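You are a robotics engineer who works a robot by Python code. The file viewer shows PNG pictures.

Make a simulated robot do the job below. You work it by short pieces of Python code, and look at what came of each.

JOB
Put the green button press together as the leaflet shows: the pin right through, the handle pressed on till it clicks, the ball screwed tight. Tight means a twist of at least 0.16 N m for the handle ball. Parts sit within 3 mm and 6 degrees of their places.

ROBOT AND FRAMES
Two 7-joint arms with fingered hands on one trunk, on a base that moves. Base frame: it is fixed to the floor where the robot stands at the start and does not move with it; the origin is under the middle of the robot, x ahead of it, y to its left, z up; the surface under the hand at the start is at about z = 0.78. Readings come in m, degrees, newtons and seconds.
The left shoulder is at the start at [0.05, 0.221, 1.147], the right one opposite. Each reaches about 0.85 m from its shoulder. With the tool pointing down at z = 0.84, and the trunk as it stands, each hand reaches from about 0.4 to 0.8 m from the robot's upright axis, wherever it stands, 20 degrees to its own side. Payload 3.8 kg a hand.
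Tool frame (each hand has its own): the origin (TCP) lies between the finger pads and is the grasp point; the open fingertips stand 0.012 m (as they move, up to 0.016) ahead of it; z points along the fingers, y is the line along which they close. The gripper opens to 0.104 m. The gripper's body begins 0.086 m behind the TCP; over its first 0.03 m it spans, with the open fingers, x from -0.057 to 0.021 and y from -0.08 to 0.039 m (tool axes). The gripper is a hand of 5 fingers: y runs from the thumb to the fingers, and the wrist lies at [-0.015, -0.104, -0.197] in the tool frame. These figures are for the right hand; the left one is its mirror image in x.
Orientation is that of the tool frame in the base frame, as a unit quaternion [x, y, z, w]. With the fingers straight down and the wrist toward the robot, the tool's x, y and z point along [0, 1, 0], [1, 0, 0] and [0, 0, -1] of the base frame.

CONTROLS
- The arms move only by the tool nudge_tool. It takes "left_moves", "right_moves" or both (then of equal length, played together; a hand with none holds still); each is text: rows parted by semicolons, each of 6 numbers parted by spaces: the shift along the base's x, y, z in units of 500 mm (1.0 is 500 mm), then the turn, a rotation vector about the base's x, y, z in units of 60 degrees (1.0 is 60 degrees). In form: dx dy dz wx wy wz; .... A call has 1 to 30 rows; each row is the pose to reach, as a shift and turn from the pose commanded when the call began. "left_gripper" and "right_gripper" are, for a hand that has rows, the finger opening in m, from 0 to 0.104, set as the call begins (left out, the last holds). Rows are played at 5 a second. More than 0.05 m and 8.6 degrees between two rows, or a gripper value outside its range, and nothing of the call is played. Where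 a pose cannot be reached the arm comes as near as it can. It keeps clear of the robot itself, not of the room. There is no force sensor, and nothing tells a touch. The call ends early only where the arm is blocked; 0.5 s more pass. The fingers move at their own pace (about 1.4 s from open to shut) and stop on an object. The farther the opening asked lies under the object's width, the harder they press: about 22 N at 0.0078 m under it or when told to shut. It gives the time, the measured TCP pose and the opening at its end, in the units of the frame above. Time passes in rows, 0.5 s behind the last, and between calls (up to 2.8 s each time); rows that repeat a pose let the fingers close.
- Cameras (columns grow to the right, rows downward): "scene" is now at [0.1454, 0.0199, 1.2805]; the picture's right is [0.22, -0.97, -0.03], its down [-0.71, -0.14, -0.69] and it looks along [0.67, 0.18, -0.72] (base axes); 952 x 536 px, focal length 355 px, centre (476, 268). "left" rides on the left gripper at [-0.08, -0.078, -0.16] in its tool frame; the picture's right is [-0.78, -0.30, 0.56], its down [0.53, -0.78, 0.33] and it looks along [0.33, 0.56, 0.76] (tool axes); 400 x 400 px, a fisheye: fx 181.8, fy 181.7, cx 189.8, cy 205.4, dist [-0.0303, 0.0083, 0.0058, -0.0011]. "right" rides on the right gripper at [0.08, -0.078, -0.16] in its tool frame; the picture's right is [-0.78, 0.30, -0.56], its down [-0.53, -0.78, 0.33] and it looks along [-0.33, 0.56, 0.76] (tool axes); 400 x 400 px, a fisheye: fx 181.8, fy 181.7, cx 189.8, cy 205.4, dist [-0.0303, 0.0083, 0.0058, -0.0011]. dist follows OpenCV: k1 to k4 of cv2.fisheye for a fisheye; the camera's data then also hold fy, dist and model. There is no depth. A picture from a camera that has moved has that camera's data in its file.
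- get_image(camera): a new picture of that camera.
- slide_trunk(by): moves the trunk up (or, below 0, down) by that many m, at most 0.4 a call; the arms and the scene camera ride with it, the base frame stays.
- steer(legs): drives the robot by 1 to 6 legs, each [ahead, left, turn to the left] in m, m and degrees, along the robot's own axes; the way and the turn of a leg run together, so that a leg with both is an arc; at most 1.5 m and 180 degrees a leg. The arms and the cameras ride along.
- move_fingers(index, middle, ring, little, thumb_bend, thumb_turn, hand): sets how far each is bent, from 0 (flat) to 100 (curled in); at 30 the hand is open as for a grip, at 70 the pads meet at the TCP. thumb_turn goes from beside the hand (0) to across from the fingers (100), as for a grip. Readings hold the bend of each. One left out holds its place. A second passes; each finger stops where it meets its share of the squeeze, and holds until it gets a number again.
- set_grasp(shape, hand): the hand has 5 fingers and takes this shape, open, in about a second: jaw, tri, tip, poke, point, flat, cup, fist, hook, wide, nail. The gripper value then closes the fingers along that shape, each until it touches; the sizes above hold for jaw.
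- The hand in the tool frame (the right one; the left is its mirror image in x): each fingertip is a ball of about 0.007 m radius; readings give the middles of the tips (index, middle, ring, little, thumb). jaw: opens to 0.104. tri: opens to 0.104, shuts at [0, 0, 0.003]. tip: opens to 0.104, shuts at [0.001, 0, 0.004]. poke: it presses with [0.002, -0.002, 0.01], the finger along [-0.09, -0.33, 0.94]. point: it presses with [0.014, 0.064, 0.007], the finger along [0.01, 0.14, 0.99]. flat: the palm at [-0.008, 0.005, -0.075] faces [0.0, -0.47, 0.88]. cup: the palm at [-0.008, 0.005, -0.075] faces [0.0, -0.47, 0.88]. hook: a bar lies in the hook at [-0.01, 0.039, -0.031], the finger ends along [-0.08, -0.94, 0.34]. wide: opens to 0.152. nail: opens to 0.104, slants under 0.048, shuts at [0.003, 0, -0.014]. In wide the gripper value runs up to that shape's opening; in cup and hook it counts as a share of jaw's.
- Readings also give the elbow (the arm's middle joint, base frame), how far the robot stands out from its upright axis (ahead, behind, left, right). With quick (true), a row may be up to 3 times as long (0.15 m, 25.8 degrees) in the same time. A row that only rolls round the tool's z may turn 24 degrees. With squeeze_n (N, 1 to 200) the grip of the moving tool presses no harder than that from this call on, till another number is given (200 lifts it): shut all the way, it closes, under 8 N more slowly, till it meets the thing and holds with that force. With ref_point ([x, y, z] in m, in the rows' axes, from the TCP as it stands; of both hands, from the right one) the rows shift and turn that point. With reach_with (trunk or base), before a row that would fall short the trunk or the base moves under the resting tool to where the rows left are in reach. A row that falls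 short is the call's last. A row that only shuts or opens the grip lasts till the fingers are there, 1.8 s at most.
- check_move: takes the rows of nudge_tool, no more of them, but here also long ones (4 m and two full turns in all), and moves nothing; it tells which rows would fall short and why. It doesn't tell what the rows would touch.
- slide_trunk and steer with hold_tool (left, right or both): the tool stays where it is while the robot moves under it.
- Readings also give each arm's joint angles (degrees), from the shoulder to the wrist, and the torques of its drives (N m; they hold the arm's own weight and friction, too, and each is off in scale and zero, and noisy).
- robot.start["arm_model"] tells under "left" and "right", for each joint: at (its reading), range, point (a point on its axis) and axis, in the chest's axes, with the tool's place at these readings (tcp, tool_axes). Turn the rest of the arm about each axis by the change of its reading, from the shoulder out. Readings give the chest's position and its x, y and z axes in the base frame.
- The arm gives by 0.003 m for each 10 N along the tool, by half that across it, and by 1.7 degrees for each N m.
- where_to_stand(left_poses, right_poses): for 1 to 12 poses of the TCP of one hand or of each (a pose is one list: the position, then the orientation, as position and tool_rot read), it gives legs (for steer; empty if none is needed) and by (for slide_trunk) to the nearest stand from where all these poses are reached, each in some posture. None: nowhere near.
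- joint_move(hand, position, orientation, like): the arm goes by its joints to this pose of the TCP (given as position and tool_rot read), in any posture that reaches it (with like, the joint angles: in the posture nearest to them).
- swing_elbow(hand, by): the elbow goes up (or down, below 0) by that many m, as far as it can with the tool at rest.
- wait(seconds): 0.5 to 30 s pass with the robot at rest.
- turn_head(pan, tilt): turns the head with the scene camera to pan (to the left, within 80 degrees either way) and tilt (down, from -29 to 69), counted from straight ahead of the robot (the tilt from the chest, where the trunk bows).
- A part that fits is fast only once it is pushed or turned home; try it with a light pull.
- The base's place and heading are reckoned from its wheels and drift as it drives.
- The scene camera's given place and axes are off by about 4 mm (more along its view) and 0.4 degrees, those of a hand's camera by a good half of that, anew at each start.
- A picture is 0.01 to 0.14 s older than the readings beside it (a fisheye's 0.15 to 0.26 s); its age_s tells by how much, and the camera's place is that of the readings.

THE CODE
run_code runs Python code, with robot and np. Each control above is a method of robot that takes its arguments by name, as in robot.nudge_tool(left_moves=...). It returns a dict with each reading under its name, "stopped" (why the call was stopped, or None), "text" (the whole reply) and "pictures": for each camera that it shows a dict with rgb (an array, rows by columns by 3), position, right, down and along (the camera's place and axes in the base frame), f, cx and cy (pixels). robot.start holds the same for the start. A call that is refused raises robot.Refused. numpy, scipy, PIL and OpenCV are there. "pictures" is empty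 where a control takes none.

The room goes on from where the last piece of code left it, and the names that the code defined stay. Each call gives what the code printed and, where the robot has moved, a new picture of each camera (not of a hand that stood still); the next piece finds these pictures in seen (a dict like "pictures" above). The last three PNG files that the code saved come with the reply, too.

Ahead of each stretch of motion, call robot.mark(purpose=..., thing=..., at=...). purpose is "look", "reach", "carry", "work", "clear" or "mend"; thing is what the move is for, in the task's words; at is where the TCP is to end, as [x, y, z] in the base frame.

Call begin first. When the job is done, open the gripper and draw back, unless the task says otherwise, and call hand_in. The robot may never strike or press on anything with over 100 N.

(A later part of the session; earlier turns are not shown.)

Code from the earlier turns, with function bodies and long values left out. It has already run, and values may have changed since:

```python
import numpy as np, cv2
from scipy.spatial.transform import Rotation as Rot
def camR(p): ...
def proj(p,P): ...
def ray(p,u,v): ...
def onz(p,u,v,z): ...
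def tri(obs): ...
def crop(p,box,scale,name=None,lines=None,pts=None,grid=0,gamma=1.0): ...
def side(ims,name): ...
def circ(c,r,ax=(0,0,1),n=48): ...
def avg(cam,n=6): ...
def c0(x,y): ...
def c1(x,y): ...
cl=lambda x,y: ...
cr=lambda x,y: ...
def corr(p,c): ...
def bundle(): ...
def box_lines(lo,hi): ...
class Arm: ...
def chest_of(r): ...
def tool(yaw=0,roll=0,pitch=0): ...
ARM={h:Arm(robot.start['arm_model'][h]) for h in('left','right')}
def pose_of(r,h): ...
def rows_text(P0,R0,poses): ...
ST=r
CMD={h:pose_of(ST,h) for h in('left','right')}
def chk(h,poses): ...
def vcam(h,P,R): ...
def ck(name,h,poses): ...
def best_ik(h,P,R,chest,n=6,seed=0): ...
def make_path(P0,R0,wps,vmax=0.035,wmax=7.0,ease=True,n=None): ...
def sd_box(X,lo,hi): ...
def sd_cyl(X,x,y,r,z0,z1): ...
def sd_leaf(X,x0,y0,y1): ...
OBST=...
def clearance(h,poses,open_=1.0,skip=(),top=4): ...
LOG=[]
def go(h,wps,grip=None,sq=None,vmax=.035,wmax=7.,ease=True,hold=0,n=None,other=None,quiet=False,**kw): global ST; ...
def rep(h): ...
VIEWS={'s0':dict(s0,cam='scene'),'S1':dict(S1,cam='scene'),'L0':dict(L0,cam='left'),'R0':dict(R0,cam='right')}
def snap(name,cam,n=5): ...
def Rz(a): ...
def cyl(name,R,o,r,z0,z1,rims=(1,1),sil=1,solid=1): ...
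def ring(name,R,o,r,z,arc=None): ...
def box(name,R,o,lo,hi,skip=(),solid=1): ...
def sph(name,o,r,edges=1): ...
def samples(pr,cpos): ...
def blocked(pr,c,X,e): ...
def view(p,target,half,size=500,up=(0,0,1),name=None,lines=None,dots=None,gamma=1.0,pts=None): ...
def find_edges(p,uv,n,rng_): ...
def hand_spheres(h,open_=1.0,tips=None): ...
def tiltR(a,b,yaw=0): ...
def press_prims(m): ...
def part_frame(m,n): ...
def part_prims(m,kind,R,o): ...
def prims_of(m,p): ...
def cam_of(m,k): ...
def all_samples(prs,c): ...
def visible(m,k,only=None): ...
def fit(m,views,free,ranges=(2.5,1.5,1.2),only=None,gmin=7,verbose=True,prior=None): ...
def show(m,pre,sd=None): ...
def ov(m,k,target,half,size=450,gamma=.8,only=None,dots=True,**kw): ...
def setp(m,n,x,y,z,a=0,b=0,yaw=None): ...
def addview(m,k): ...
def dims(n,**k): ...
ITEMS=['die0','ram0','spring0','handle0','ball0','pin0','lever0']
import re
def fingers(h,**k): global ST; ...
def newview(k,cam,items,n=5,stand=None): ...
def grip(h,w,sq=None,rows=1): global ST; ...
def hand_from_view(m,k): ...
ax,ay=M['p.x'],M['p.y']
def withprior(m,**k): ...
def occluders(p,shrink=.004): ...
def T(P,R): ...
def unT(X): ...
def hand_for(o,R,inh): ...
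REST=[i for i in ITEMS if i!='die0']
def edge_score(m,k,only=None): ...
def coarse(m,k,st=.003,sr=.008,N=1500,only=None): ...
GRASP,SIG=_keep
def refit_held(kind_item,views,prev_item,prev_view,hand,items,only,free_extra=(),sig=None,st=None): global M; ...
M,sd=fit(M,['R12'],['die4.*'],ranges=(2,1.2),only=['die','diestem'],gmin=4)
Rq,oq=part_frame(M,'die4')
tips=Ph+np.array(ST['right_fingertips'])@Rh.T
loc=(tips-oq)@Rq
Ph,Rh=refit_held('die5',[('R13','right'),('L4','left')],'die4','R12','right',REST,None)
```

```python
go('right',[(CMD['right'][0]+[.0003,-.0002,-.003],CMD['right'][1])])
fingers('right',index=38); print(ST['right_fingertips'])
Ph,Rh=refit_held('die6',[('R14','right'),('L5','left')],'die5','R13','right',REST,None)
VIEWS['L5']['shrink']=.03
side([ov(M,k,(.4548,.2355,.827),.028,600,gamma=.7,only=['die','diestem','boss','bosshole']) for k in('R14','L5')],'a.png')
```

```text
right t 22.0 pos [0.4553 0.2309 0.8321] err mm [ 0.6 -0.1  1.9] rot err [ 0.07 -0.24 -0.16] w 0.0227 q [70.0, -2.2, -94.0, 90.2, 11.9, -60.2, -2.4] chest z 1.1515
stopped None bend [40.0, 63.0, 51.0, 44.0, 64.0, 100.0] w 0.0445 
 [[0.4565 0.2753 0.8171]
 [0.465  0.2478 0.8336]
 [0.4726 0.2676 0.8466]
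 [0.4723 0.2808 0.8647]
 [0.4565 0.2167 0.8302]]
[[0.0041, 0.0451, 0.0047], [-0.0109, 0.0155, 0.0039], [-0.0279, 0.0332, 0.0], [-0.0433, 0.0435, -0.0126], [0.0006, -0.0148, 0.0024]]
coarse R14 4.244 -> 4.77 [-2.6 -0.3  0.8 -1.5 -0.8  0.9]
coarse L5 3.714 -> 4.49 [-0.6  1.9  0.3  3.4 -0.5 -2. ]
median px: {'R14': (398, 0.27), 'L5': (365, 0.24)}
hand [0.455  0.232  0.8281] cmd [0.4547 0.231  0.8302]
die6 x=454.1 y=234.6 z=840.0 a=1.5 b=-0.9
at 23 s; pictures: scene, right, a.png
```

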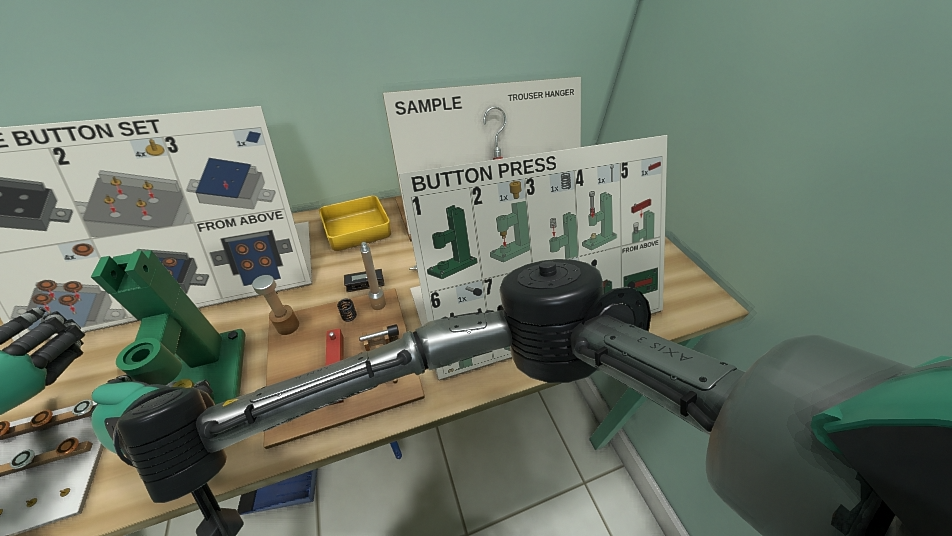

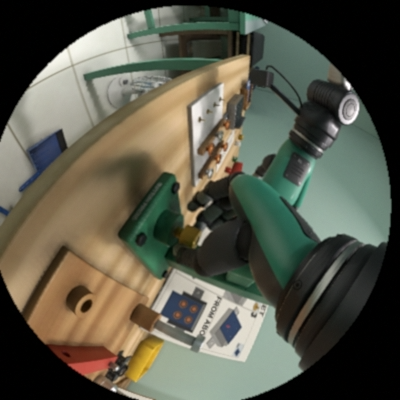

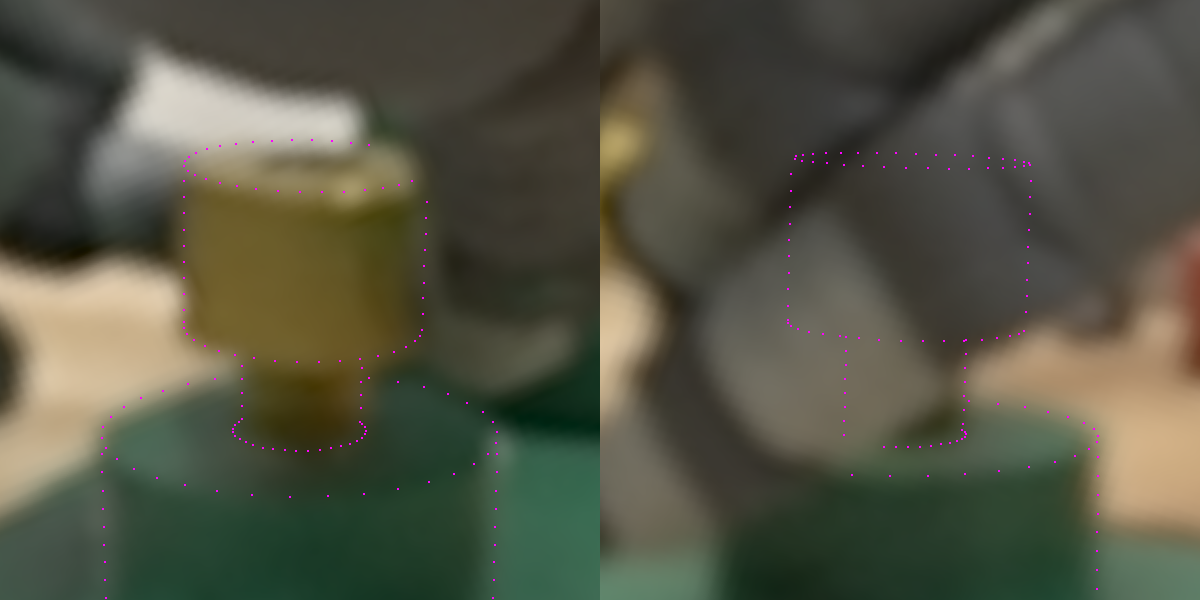

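```python
go('right',[(CMD['right'][0]+[.0003,.0003,-.0075],CMD['right'][1])],vmax=.003); print(ST['right_fingertips'],ST['right_joint torques'])
Ph,Rh=refit_held('die7',[('R15','right')],'die6','R14','right',REST,None)
side([ov(M,k,(.4548,.2355,.827),.028,500,gamma=.7,only=['die','diestem','boss','bosshole']) for k in('R15',)],'a.png')
```

```text
right t 24.3 pos [0.4565 0.2319 0.8235] err mm [1.5 0.6 0.8] rot err [-0.04 -0.24 -0.21] w 0.0445 q [66.0, -2.3, -91.8, 89.1, 9.4, -59.9, -5.3] chest z 1.1525
[[0.0039, 0.0453, 0.0053], [-0.0109, 0.0155, 0.0039], [-0.0279, 0.0332, 0.0], [-0.0433, 0.0435, -0.0126], [0.0006, -0.0148, 0.0024]] [12.34, -7.14, 8.99, 4.71, -0.72, 0.51, 0.07]
coarse R15 4.833 -> 4.875 [-2.6  2.   2.7 -0.1  0.7 -0.2]
median px: {'R15': (393, 0.29)}
hand [0.4554 0.2321 0.8218] cmd [0.455  0.2313 0.8227]
die7 x=454.5 y=234.6 z=833.7 a=1.5 b=-1.0
at 24 s; pictures: scene, right, a.png
```

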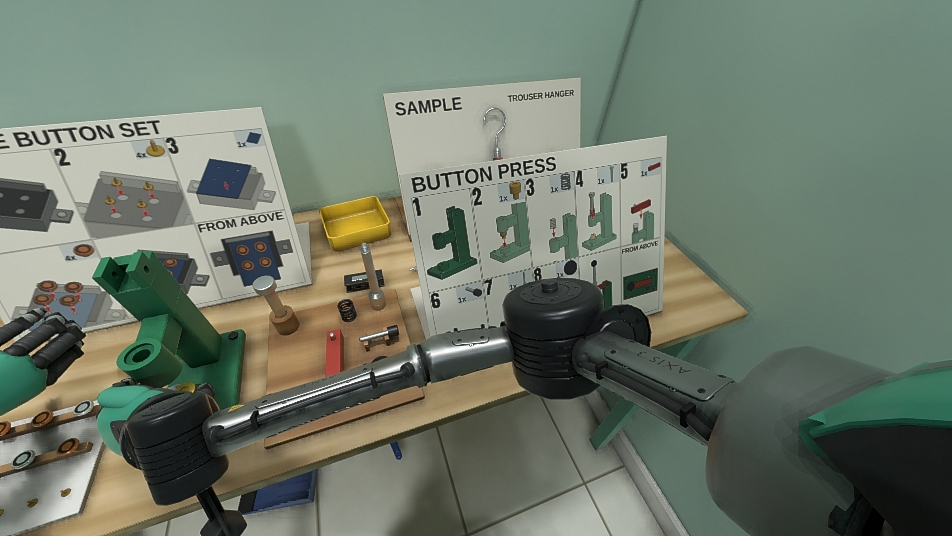

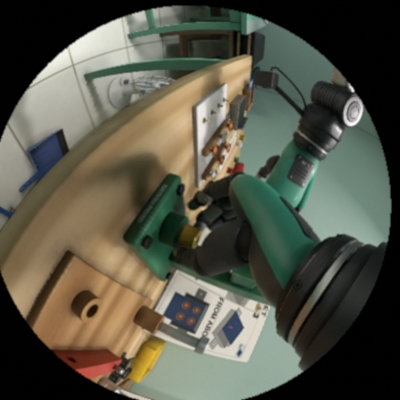

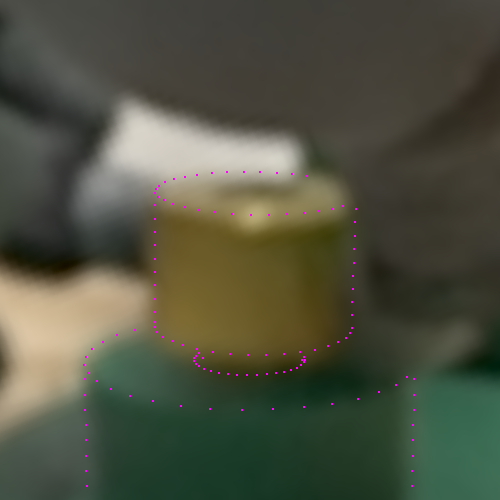

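```python
robot.mark(purpose="clear", thing="die", at=[0.39,0.22,0.84])
grip('right',0.07,sq=200)
Ph,Rh=refit_held('die8',[('R16','right')],'die7','R15','right',REST,None)
setp(M,'die8',M['p.x'],M['p.y'],M['p.z']+M['died.h'])
SIG.update({'die8.x':.0006,'die8.y':.0006,'die8.a':.02,'die8.b':.02})
M,sd=fit(M,['R16'],['die8.*'],ranges=(2.5,1.2),only=['die'],gmin=4); show(M,['die8'],sd)
side([ov(M,k,(.4548,.2355,.827),.028,500,gamma=.7,only=['die','diestem','boss','bosshole']) for k in('R16',)],'a.png')
```

```text
right t 27.2 pos [0.4564 0.232  0.8234] err mm [1.4 0.7 0.7] rot err [-0.04 -0.24 -0.21] w 0.0701 q [66.0, -2.3, -91.8, 89.1, 9.4, -59.8, -5.3] chest z 1.1525
  bend [43.0, 43.0, 43.0, 45.0, 43.0, 99.0] tips [[0.0056, 0.0419, 0.0048], [-0.0111, 0.043, 0.0033], [-0.0284, 0.0428, -0.0003], [-0.0421, 0.0405, -0.0131], [-0.0007, -0.0414, 0.003]] tq [12.4, -6.59, 9.24, 5.46, -0.66, 0.48, 0.09] None
coarse R16 4.753 -> 4.788 [-1.9  3.2  1.9  0.1  0.5  0.1]
median px: {'R16': (400, 0.29)}
hand [0.4554 0.2322 0.8213] cmd [0.455  0.2313 0.8227]
die8 x=454.5 y=234.7 z=833.2 a=1.5 b=-1.0
median px: {'R16': (68, 0.31)}
die8 x=454.7(0.6) y=235.3(0.3) z=829.7(0.2) a=0.8(0.9) b=-0.8(0.8)
at 27 s; pictures: scene, right, a.png
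```

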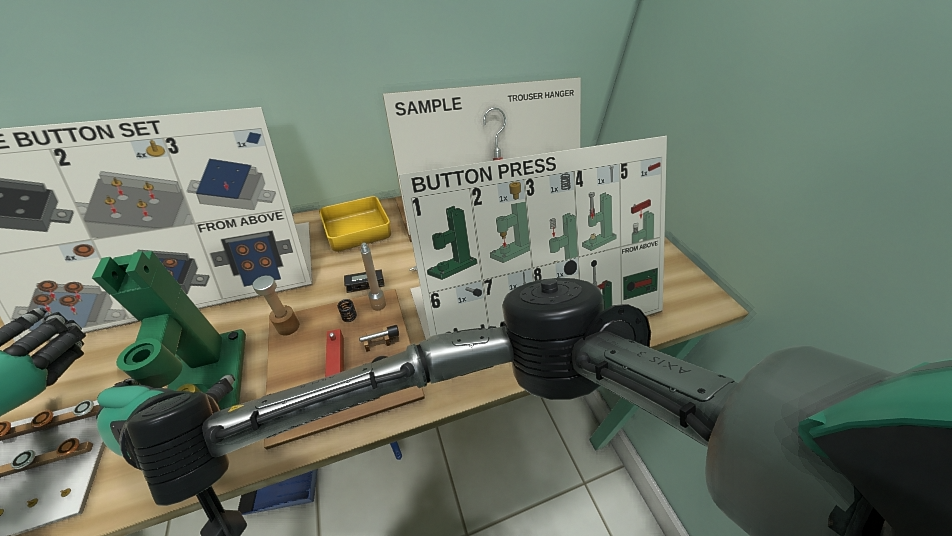

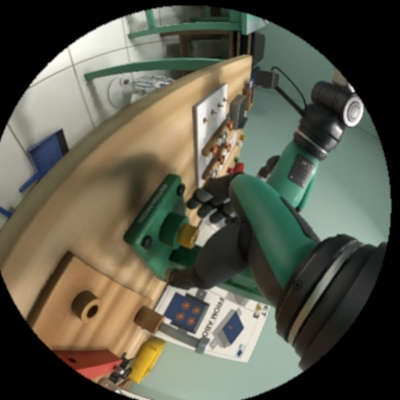

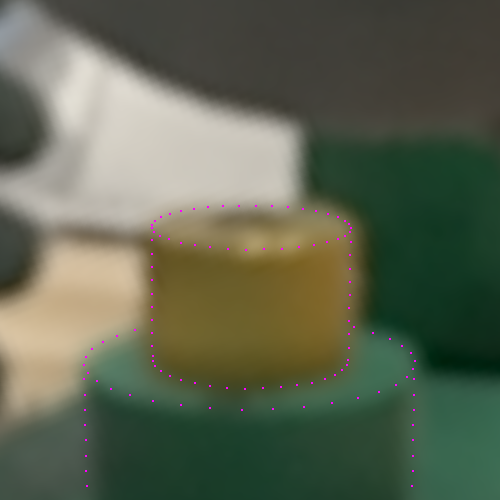

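```python
for k in [k for k in M if re.match(r'die[1-7]\.',k)]: pass
setp(M,'die9',M['p.x'],M['p.y'],M['p.z']+M['died.h'])
OBST['die']=lambda X:sd_cyl(X,ax,ay,.0115,.78,.830)
OBST['ram']=lambda X:np.minimum(sd_cyl(X,M['ram0.x'],M['ram0.y'],.0137,.78,.896),sd_cyl(X,M['ram0.x'],M['ram0.y'],.017,.78,.823))
OBST['spring']=lambda X:sd_cyl(X,M['spring0.x'],M['spring0.y'],.012,.78,.82)
OBST['handle']=lambda X:np.minimum(sd_cyl(X,M['handle0.x'],M['handle0.y'],.007,.78,.932),sd_cyl(X,M['handle0.x'],M['handle0.y'],.0125,.78,.822))
OBST['lever']=lambda X:np.minimum(sd_box((X-[M['lever0.x'],M['lever0.y'],0])@Rz(M['lever0.yaw']),(-.055,-.0095,.78),(.055,.0095,.8126)),sd_cyl(X,.492,.055,.004,.78,.824))
OBST['ball']=lambda X:np.linalg.norm(X-[M['ball0.x'],M['ball0.y'],M['ball0.z']],axis=-1)-.0175
show(M,['spring0','springd','ram0','handle0','handled','ball0','pin0','pind','lever0'])
wR=[((.395,.225,.85),tool(88,-50)),((.375,.07,.95),tool(55,-30)),((.40,-.20,1.04),tool(10,0))]
wL=[((.53,.40,1.0),tool(-45,38)),((.52,.28,1.06),tool(-20,10)),((.54,.09,.99),tool(-10)),((.545,.031,.89),tool(-10))]
pl=make_path(*CMD['left'],wL,vmax=.04); pr=make_path(*CMD['right'],wR,n=len(pl)); print(len(pl),len(pr))
print(clearance('right',pr,.7),clearance('left',pl,.6)); print(clearance('left',[((.545,.031,z),tool(-10)) for z in(.87,.85,.83,.81)],.45))
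HL=hand_spheres('left',.8); HR=hand_spheres('right',.7)
print('hands',min((np.linalg.norm((a[0]+HL[:,:3]@a[1].T)[:,None]-(b[0]+HR[:,:3]@b[1].T)[None],axis=2)-HL[:,3,None]-HR[None,:,3]).min() for a,b in zip(pl,pr)))
o=robot.check_move(left_moves=rows_text(*CMD['left'],pl),right_moves=rows_text(*CMD['right'],pr)); print(o['text'].split('\n')[0])
```

```text
spring0 x=545.1 y=30.4 z=790.1 a=-0.1 b=-0.3
springd r=12.2 h=31.1
ram0 x=555.0 y=125.6 z=896.0 a=-0.0 b=-0.1
handle0 x=555.8 y=-19.7 z=789.0 a=-0.0 b=-0.1
handled r=12.7 h=27.9 rs=7.0 L=129.5 rt=2.9 ht=12.0
ball0 x=423.7 y=-5.8 z=804.7 a=0.0 b=0.0
pin0 x=480.7 y=-24.5 z=807.8 a=3.4 b=0.0 yaw=0.3
pind r=8.6 h=16.1 rs=3.5 L=41.5
lever0 x=453.1 y=58.6 z=812.6 a=-0.0 b=0.1 yaw=174.1
23 23
[('base', 9, 0), ('guide', 12, 5), ('boss', 16, 0), ('die', 21, 0)] [('handle', 32, 22), ('ram', 46, 22), ('plate', 47, 0), ('column', 48, 14)]
[('lever', 1, 3), ('tray', 11, 3), ('spring', 11, 3), ('pin', 16, 3)]
hands 0.04895866502566081
right hand would fall short: row 19 (row 19: joint 4 at its end (1 is at the shoulder); short by 0.024 m and 4.0 degrees; another posture of the arm reaches the last pose; with reach_with the robot looks for a place from which the rows are in reach)
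at 27 s; pictures: scene
```

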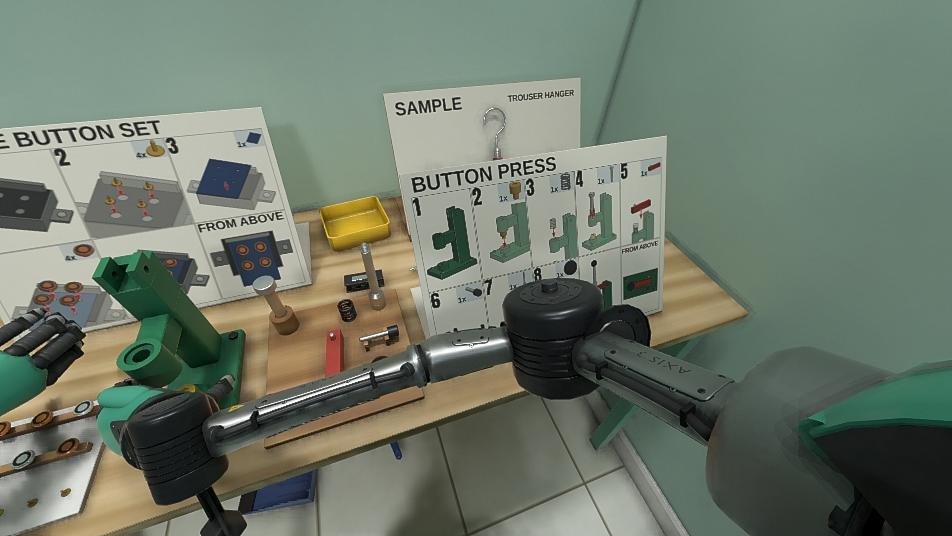

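```python
wR=[((.395,.225,.85),tool(88,-50)),((.40,.07,.97),tool(55,-28)),((.45,-.17,1.10),tool(10,0))]
wL=[((.53,.40,1.0),tool(-45,38)),((.52,.28,1.06),tool(-20,10)),((.54,.09,.99),tool(-3)),((.545,.031,.885),tool(-3))]
pl=make_path(*CMD['left'],wL,vmax=.04); pr=make_path(*CMD['right'],wR,n=len(pl))
print(clearance('right',pr,.7),clearance('left',pl,.6)); print(clearance('left',[((.545,.031,z),tool(-3)) for z in(.87,.85,.83,.813)],.4))
dh=min((np.linalg.norm((a[0]+HL[:,:3]@a[1].T)[:,None]-(b[0]+HR[:,:3]@b[1].T)[None],axis=2)-HL[:,3,None]-HR[None,:,3]).min() for a,b in zip(pl,pr)); print('hands',dh)
o=robot.check_move(left_moves=rows_text(*CMD['left'],pl),right_moves=rows_text(*CMD['right'],pr)); t=o['text'].split('\n')[0]; print(t)
if t.startswith('every') and dh>.03 and clearance('right',pr,.7)[0][1]>5:
    robot.mark(purpose="reach", thing="spring", at=[0.545,0.031,0.813])
    ST=robot.set_grasp(shape='tri',hand='left'); print(ST['left_fingertips'],ST['left_bend'])
    go('left',wL,grip=0.044,vmax=.04,other=dict(wps=wR)); rep('right'); print(ST['left_fingertips'],ST['left_bend'])
```

```text
[('guide', 3, 6), ('base', 8, 0), ('boss', 16, 0), ('arm', 21, 6)] [('handle', 34, 23), ('ram', 39, 23), ('plate', 46, 0), ('column', 46, 15)]
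[('lever', 6, 3), ('spring', 8, 3), ('tray', 13, 3), ('pin', 15, 3)]
hands 0.047058470438220694
every row is in reach
at 27 s; pictures: scene
```

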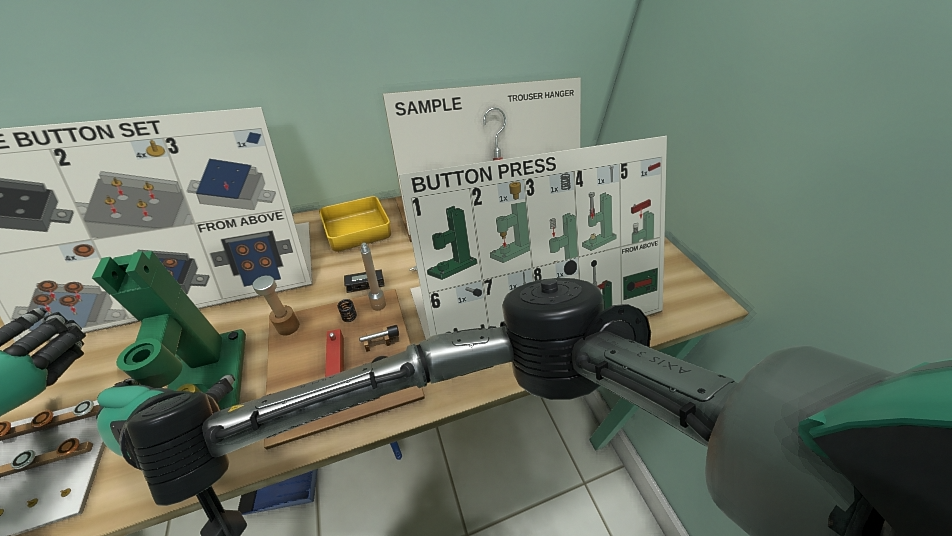

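```python
wR=[((.378,.225,.848),tool(90,-50)),((.39,.07,.96),tool(60,-30)),((.45,-.17,1.10),tool(10,0))]
pl=make_path(*CMD['left'],wL,vmax=.04); pr=make_path(*CMD['right'],wR,n=len(pl)); cr_=clearance('right',pr,.7); print(cr_,len(pl),len(pr))
o=robot.check_move(left_moves=rows_text(*CMD['left'],pl),right_moves=rows_text(*CMD['right'],pr)); t=o['text'].split('\n')[0]; print(t)
if t.startswith('every') and cr_[0][1]>5:
    robot.mark(purpose="reach", thing="spring", at=[0.545,0.031,0.813])
    ST=robot.set_grasp(shape='tri',hand='left'); print(ST['left_fingertips'],ST['left_bend'])
    go('left',wL,grip=0.044,vmax=.04,other=dict(wps=wR)); rep('right'); print(ST['left_fingertips'],ST['left_bend'])
```

```text
[('base', 7, 0), ('boss', 17, 0), ('guide', 18, 6), ('die', 21, 0)] 24 24
every row is in reach
[[-0.0093, 0.0566, 0.0033], [0.0086, 0.0595, 0.0038], [0.0246, -0.0093, -0.0501], [0.0368, -0.0092, -0.0576], [-0.0002, -0.0589, 0.0016]] [31.0, 30.0, 92.0, 93.0, 34.0, 97.0]
left t 33.7 pos [0.5451 0.0285 0.8836] err mm [ 0.1 -2.5 -1.4] rot err [-0.   -0.16  0.  ] w 0.0431 q [55.3, 21.5, -52.1, 103.7, 22.0, -91.1, 50.8] chest z 1.1508
right t 33.7 pos [ 0.4492 -0.171   1.1003] err mm [-0.8 -1.   0.3] rot err [-0.01  0.16 -0.18] w 0.0698 q [78.7, 53.4, -38.8, 126.0, 69.5, -102.9, 47.3] chest z 1.1508
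[[-0.0084, 0.0295, 0.0041], [0.0087, 0.0298, 0.0043], [0.0251, -0.0066, -0.056], [0.0369, -0.0076, -0.0613], [0.0001, -0.0298, 0.0038]] [53.0, 53.0, 95.0, 96.0, 53.0, 100.0]
at 34 s; pictures: scene, right, left
```

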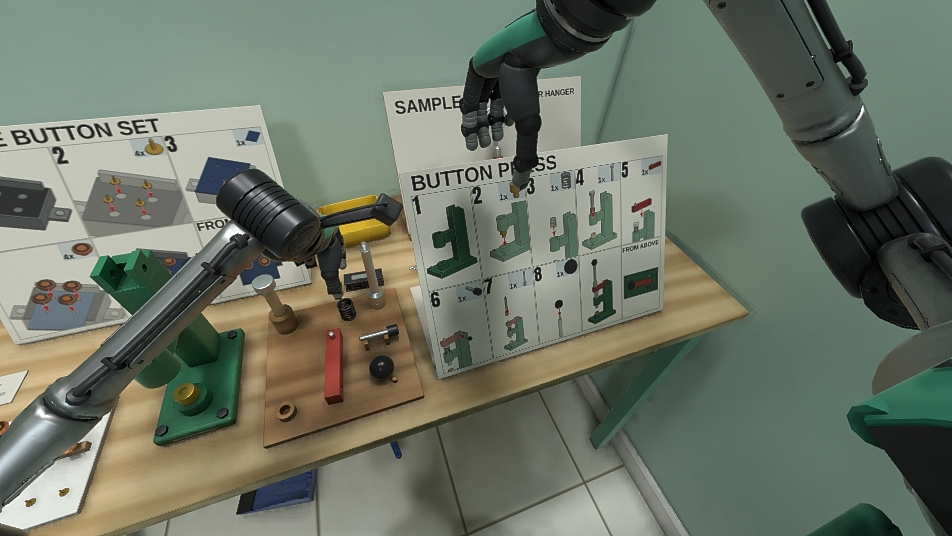

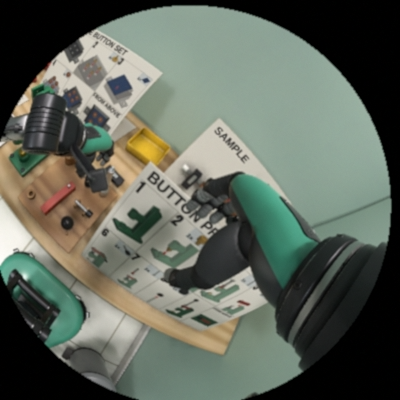

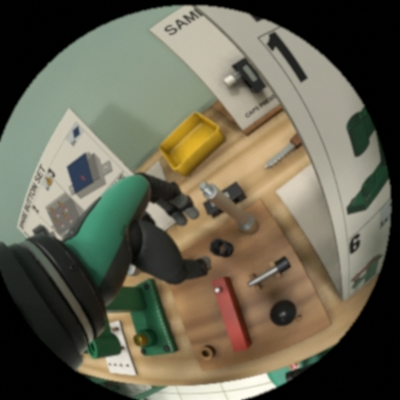

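```python
src=open('lib.py').read()
src+=r'''
def hand_spheres(h,open_=1.0,shape='jaw'):
    S=[]
    def cap(a,b,r,n=4):
        for t in np.linspace(0,1,n): S.append(np.r_[np.array(a)*(1-t)+np.array(b)*t,r])
    op=np.broadcast_to(open_,5); xs={'tri':(.0086,-.0086),'tip':(.001,-.012)}.get(shape,(.006,-.011)); nc={'tri':2,'tip':1}.get(shape,4)
    for i,(x,dz) in enumerate(((xs[0],0),(xs[1],0),(-.028,-.004),(-.045,-.018))):
        yt=.007+.052*op[i]; xb=(.011,-.009,-.028,-.047)[i]; y1=.026+.036*op[i]; y2=.042+.018*op[i]
        if i<nc:
            cap((x,yt,.004+dz),(x,y1,-.014+dz),.0075); cap((x,y1,-.014+dz),(x,y2,-.045+dz*.6),.009); cap((x,y2,-.045+dz*.6),(xb,.022,-.082),.010)
        else:
            cap((x*.85,-.008,-.056),(x*.9,-.006,-.03+dz*.4),.008); cap((x*.9,-.006,-.03+dz*.4),(x,.026,-.028+dz*.5),.009); cap((x,.026,-.028+dz*.5),(xb,.022,-.082),.010)
        cap((xb,.02,-.088),(xb*.8-.003,-.04,-.125),.014)
    yt=-.007-.052*op[4]; y1=-.022-.036*op[4]; y2=-.03-.018*op[4]
    cap((0,yt,.003),(0,y1,-.016),.008); cap((0,y1,-.016),(0,y2,-.042),.011); cap((0,y2,-.042),(0,-.012,-.085),.017)
    cap((-.015,-.05,-.125),(-.015,-.104,-.197),.042)
    cap((.08,-.078,-.16),(.03,-.085,-.17),.022,3)
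    S=np.array(S)
    if h=='left': S[:,0]*=-1
    return S
'''
src=src.replace("H=hand_spheres(h,op)","H=hand_spheres(h,op,st[h+'_shape'])")
open('lib.py','w').write(src); _keep=(GRASP,SIG); exec(src); GRASP,SIG=_keep
def clearance(h,poses,open_=1.0,skip=(),top=4,shape=None):
    S=hand_spheres(h,open_,shape or ST[h+'_shape']); out={}
    for i,(P,R) in enumerate(poses):
        W=np.asarray(P)+S[:,:3]@R.T
        for k,f in OBST.items():
            if k in skip: continue
            d=(f(W)-S[:,3]).min()
            if k not in out or d<out[k][0]: out[k]=(d,i)
    return [(k,round(d*1000),i) for k,(d,i) in sorted(out.items(),key=lambda t:t[1][0])[:top]]
NOW=['die9','ram0','spring0','handle0','ball0','pin0','lever0']
newview('L6','left',NOW); M=coarse(M,'L6',st=.0015,sr=.004,N=500)
M,sd=fit(M,['L6'],['v_L6.*'],ranges=(2,1.2)); show(M,['v_L6'],sd)
for k in('L2','L3','L4','L5'): VIEWS[k]['drop']=['die','diestem']
VIEWS['L1']['drop']=['die','diestem']; VIEWS['R10']['drop']=['die','diestem']
V=['s0','S1','L0','R0','R1','R2','R3','R9','R10','L1','L4','L6']
FREE=['p.*','pd.*','tray.*','hold.*','scene.*','left.*','right.*','died.r','died.h','ramd.*','springd.*','handled.*','balld.*','pind.*','leverd.*']+[n+'.*' for n in ITEMS]+['v_%s.*'%k for k in V]
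M,sd=fit(M,V,FREE,ranges=(1.6,1.2)); show(M,['p','spring0','springd','ram0','left','right','v_L6','v_L1','v_L4','v_L0'])
Ph,Rh=hand_from_view(M,'L6'); print(Ph,CMD['left'][0],np.degrees(Rot.from_matrix(Rh@CMD['left'][1].T).as_rotvec()))
tips=Ph+np.array(ST['left_fingertips'])@Rh.T
side([ov(M,'L6',(.53,.03,.85),.075,700,pts=list(tips)),ov(M,'L6',(.46,.02,.81),.075,700)],'a.png')
```

```text
coarse L6 4.02 -> 4.52 [-0.8  2.9 -2.9 -1.  -0.3  0.9]
median px: {'L6': (605, 0.36)}
v_L6 c0=-2.1(1.3) c1=1.8(1.2) c2=-4.7(0.8) c3=-1.2(0.3) c4=0.1(0.3) c5=0.9(0.3)
median px: {'s0': (1431, 0.16), 'S1': (1405, 0.16), 'L0': (1204, 0.29), 'R0': (1330, 0.22), 'R1': (1255, 0.19), 'R2': (824, 0.26), 'R3': (575, 0.3), 'R9': (682, 0.26), 'R10': (413, 0.21), 'L1': (436, 0.28), 'L4': (404, 0.22), 'L6': (611, 0.28)}
p x=455.2 y=234.7 z=814.9 yaw=0.3
spring0 x=545.5 y=29.8 z=790.6 a=-0.1 b=-0.4
springd r=12.2 h=31.0
ram0 x=555.2 y=124.9 z=896.6 a=-0.0 b=-0.1
left c0=2.4 c1=1.7 c2=4.5 c3=0.4 c4=0.2 c5=0.6
right c0=2.3 c1=1.0 c2=-3.1 c3=0.9 c4=0.2 c5=0.7
v_L6 c0=-0.7 c1=1.6 c2=-3.2 c3=-0.8 c4=-0.1 c5=0.5
v_L1 c0=1.9 c1=-2.8 c2=5.8 c3=-1.4 c4=0.7 c5=-0.2
v_L4 c0=-0.3 c1=-0.0 c2=-0.5 c3=1.5 c4=-0.2 c5=-0.8
v_L0 c0=-0.4 c1=1.6 c2=-1.3 c3=0.7 c4=-0.3 c5=0.7
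[0.5458 0.0284 0.8845] [0.545 0.031 0.885] [ 0.2083 -0.1397 -0.2807]
at 34 s; pictures: a.png
```

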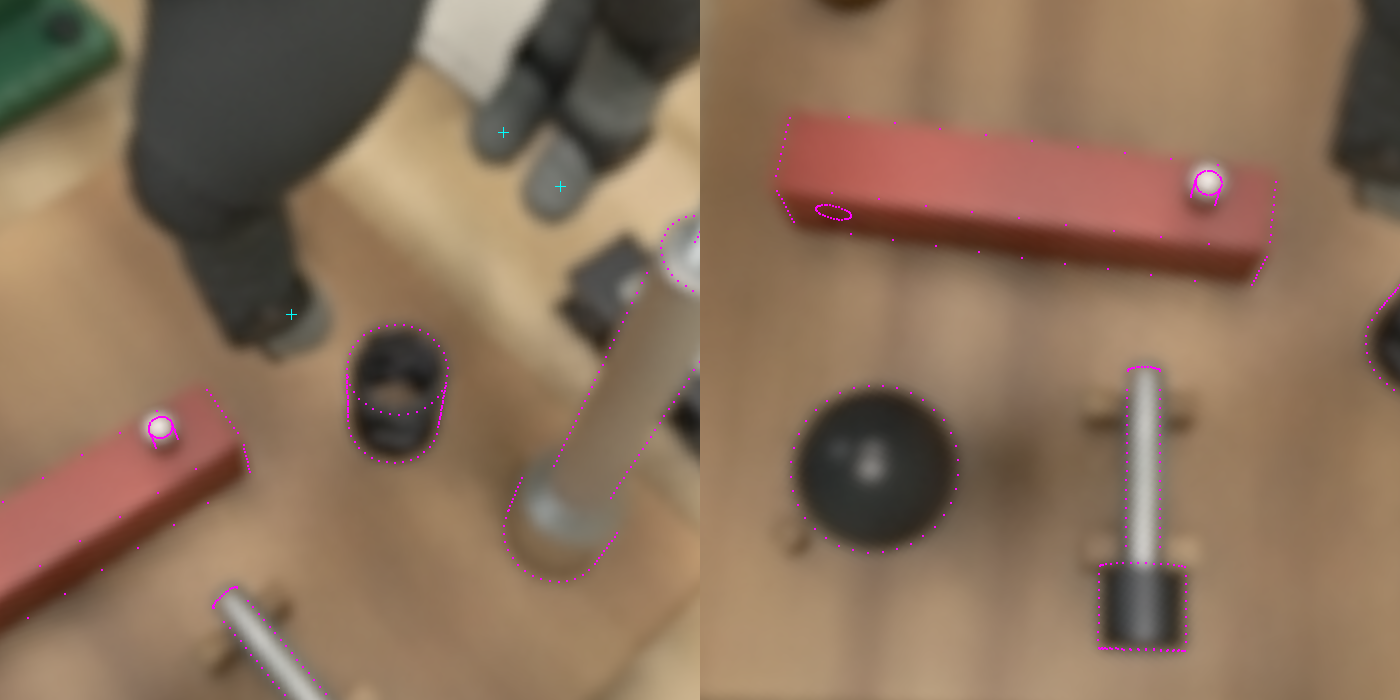

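```python
def seat_die(): setp(M,'die9',M['p.x'],M['p.y'],M['p.z']+M['died.h'])
seat_die()
def forearm_clear(h,poses,q=None):
    A=ARM[h]; q=np.radians(ST[h+'_joint angles']) if q is None else q; c=chest_of(ST); worst=(9,)
    for i,(P,R) in enumerate(poses):
        q,e=A.ik(np.array(P),R,c,q); J=A.fk(q,c)[2]
        W=np.array([J[3]*(1-t)+J[5]*t for t in np.linspace(0,1,12)]+[J[6]]); r=np.r_[.07,[.04]*10,.06,.05]
        for k,f in OBST.items():
            d=(f(W)-r).min()
            if d<worst[0]: worst=(round(d,3),k,i,np.degrees(q).round())
    return worst
Pg=np.array([.5436,.0322,.8153]); print(forearm_clear('left',[(Pg,tool(-3))]),clearance('left',[(Pg+[.0008,-.0026,0],tool(-3))],.42))
go('left',[(Pg,tool(-3))],vmax=.018)
newview('L7','left',NOW); M=coarse(M,'L7',st=.001,sr=.003,N=300); M,sd=fit(M,['L7'],['v_L7.*'],ranges=(1.8,1.2))
Ph,Rh=hand_from_view(M,'L7'); print(Ph); tips=Ph+np.array(ST['left_fingertips'])@Rh.T; print(tips[[0,1,4]]-[M['spring0.x'],M['spring0.y'],0])
side([ov(M,'L7',(.545,.03,.81),.05,600,pts=list(tips))],'a.png')
```

```text
(np.float64(0.058), 'handle', 0, array([ 50.,  23., -55., 100.,  18., -82.,  53.])) [('lever', 6, 0), ('spring', 10, 0), ('pin', 15, 0), ('tray', 16, 0)]
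left t 35.0 pos [0.5433 0.0299 0.8138] err mm [-0.3 -2.3 -1.5] rot err [-0.   -0.16 -0.16] w 0.0431 q [49.2, 22.5, -55.0, 100.1, 17.0, -82.3, 52.2] chest z 1.1508
coarse L7 3.162 -> 4.015 [ 0.6  2.1 -4.5 -3.9 -2.9 -3.6]
median px: {'L7': (398, 0.36)}
[0.545  0.0304 0.8215]
[[ 0.0285 -0.0095  0.8175]
 [ 0.0298  0.0076  0.8173]
 [-0.0302  0.0025  0.8176]]
at 35 s; pictures: scene, left, a.png
```

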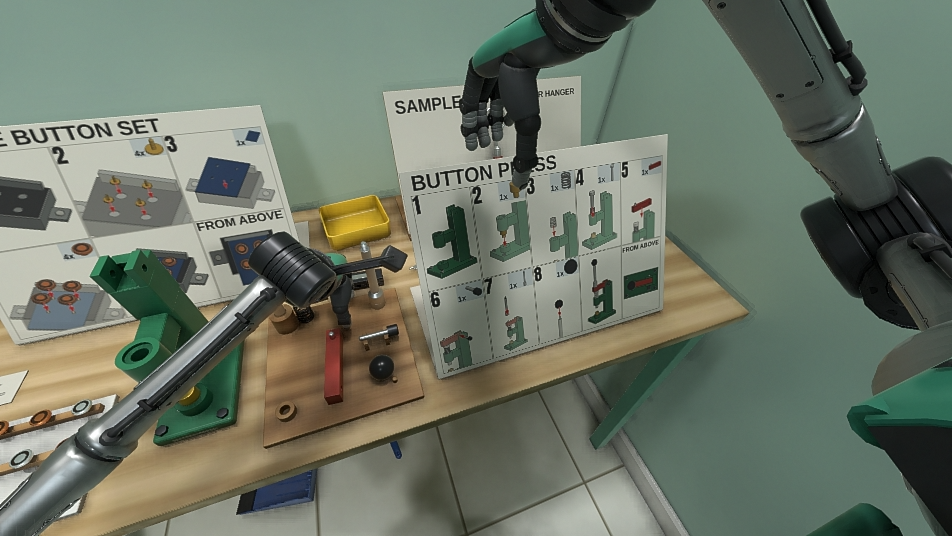

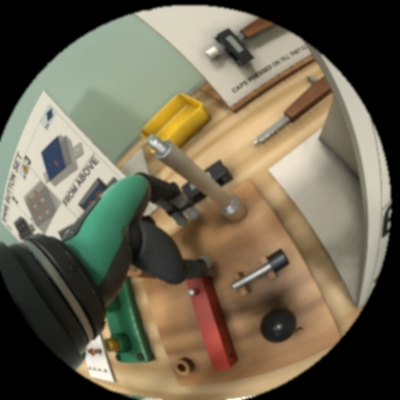

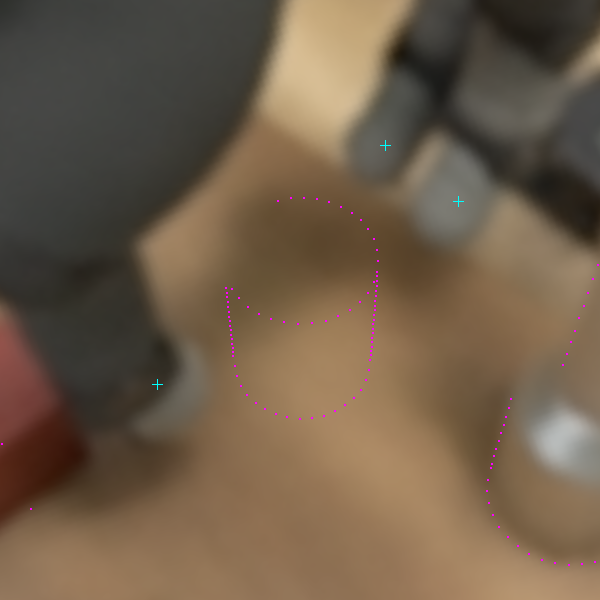

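```python
NS=[i for i in NOW if i!='spring0']
newview('S4','scene',NS,6); newview('R17','right',NS,6); VIEWS['L7']['items']=list(NS)
for i in range(6): M['v_L7.c%d'%i]=0
M,sd=fit(M,['L7'],['v_L7.*'],ranges=(3,1.8,1.2)); show(M,['v_L7']); print(hand_from_view(M,'L7')[0],ST['left_joint torques'],LOG[-2]['left_joint torques'],ST['text'][:200])
side([crop(VIEWS['S4'],(240,225,420,385),5,grid=10,gamma=.8),view(cam_of(M,'R17'),(.53,.06,.82),.11,800,gamma=.8)],'a.png')
crop(VIEWS['L7'],(100,110,340,390),4,'b.png',gamma=.8)
```

```text
median px: {'L7': (335, 0.57)}
v_L7 c0=-1.3 c1=-0.2 c2=-4.1 c3=-0.7 c4=0.2 c5=0.3
[0.5441 0.0304 0.8156] [16.4, -1.29, 5.77, 3.05, -0.64, 0.68, -0.01] [17.42, -1.44, 6.07, 2.67, -0.51, 0.63, -0.05] time_s: 35.0
left_position: [0.5433, 0.0299, 0.8138]
left_tool_rot: [0.726, 0.687, 0.001, 0.001]
left_gripper_width: 0.0431
left_shape: tri
left_bend: [53.0, 53.0, 95.0, 96.0, 53.0, 100.0]
left_finger
at 35 s; pictures: a.png, b.png
```

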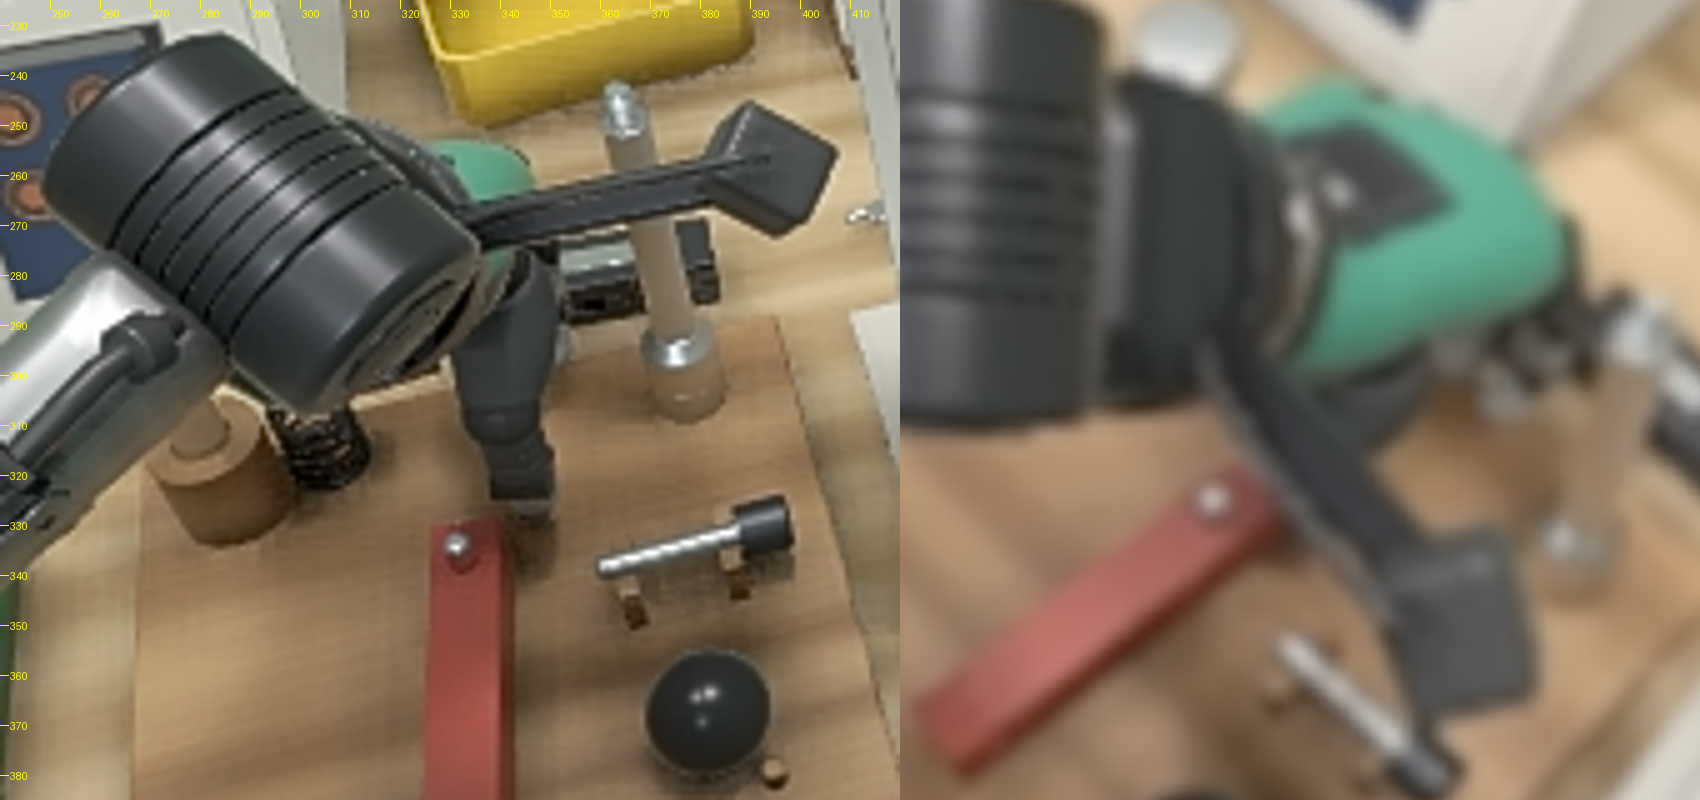

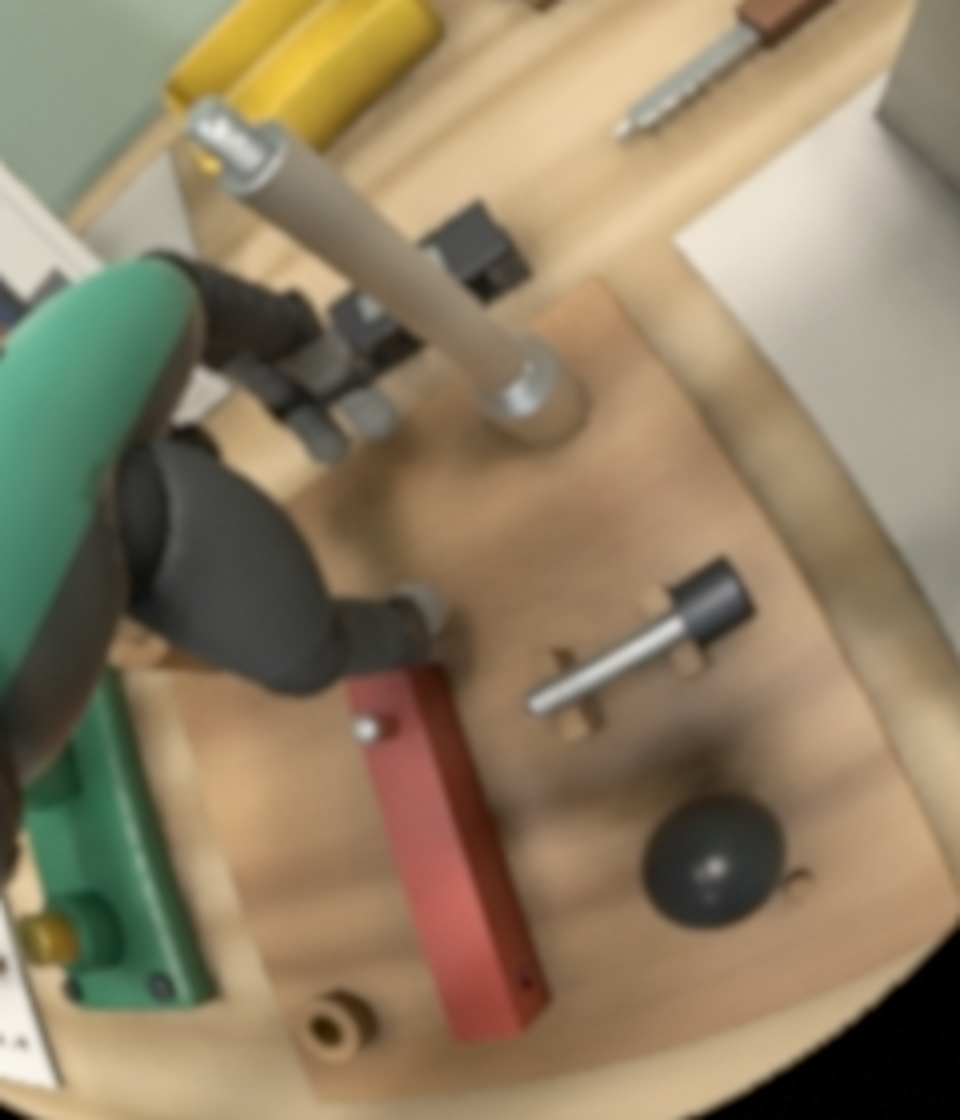

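```python
robot.mark(purpose="mend", thing="spring", at=[0.5436,0.0322,0.90])
go('left',[(np.array([.5436,.0322,.90]),tool(-3))],vmax=.018)
newview('S5','scene',NS,8); newview('R18','right',NS,6); newview('L8','left',NS,6)
M,sd=fit(M,['S5'],['v_S5.*'],ranges=(2,1.2))
side([view(cam_of(M,'S5'),(.555,.095,.81),.05,700,gamma=.8),view(cam_of(M,'R18'),(.555,.095,.81),.06,500,gamma=.8),view(cam_of(M,'L8'),(.555,.095,.81),.06,500,gamma=.8)],'a.png')
```

```text
left t 36.6 pos [0.5441 0.0312 0.8995] err mm [ 0.5 -1.  -0.5] rot err [-0.   -0.16  0.08] w 0.0431 q [56.0, 21.4, -50.9, 104.6, 22.9, -92.9, 50.2] chest z 1.1528
median px: {'S5': (842, 0.23)}
at 37 s; pictures: scene, left, a.png
```

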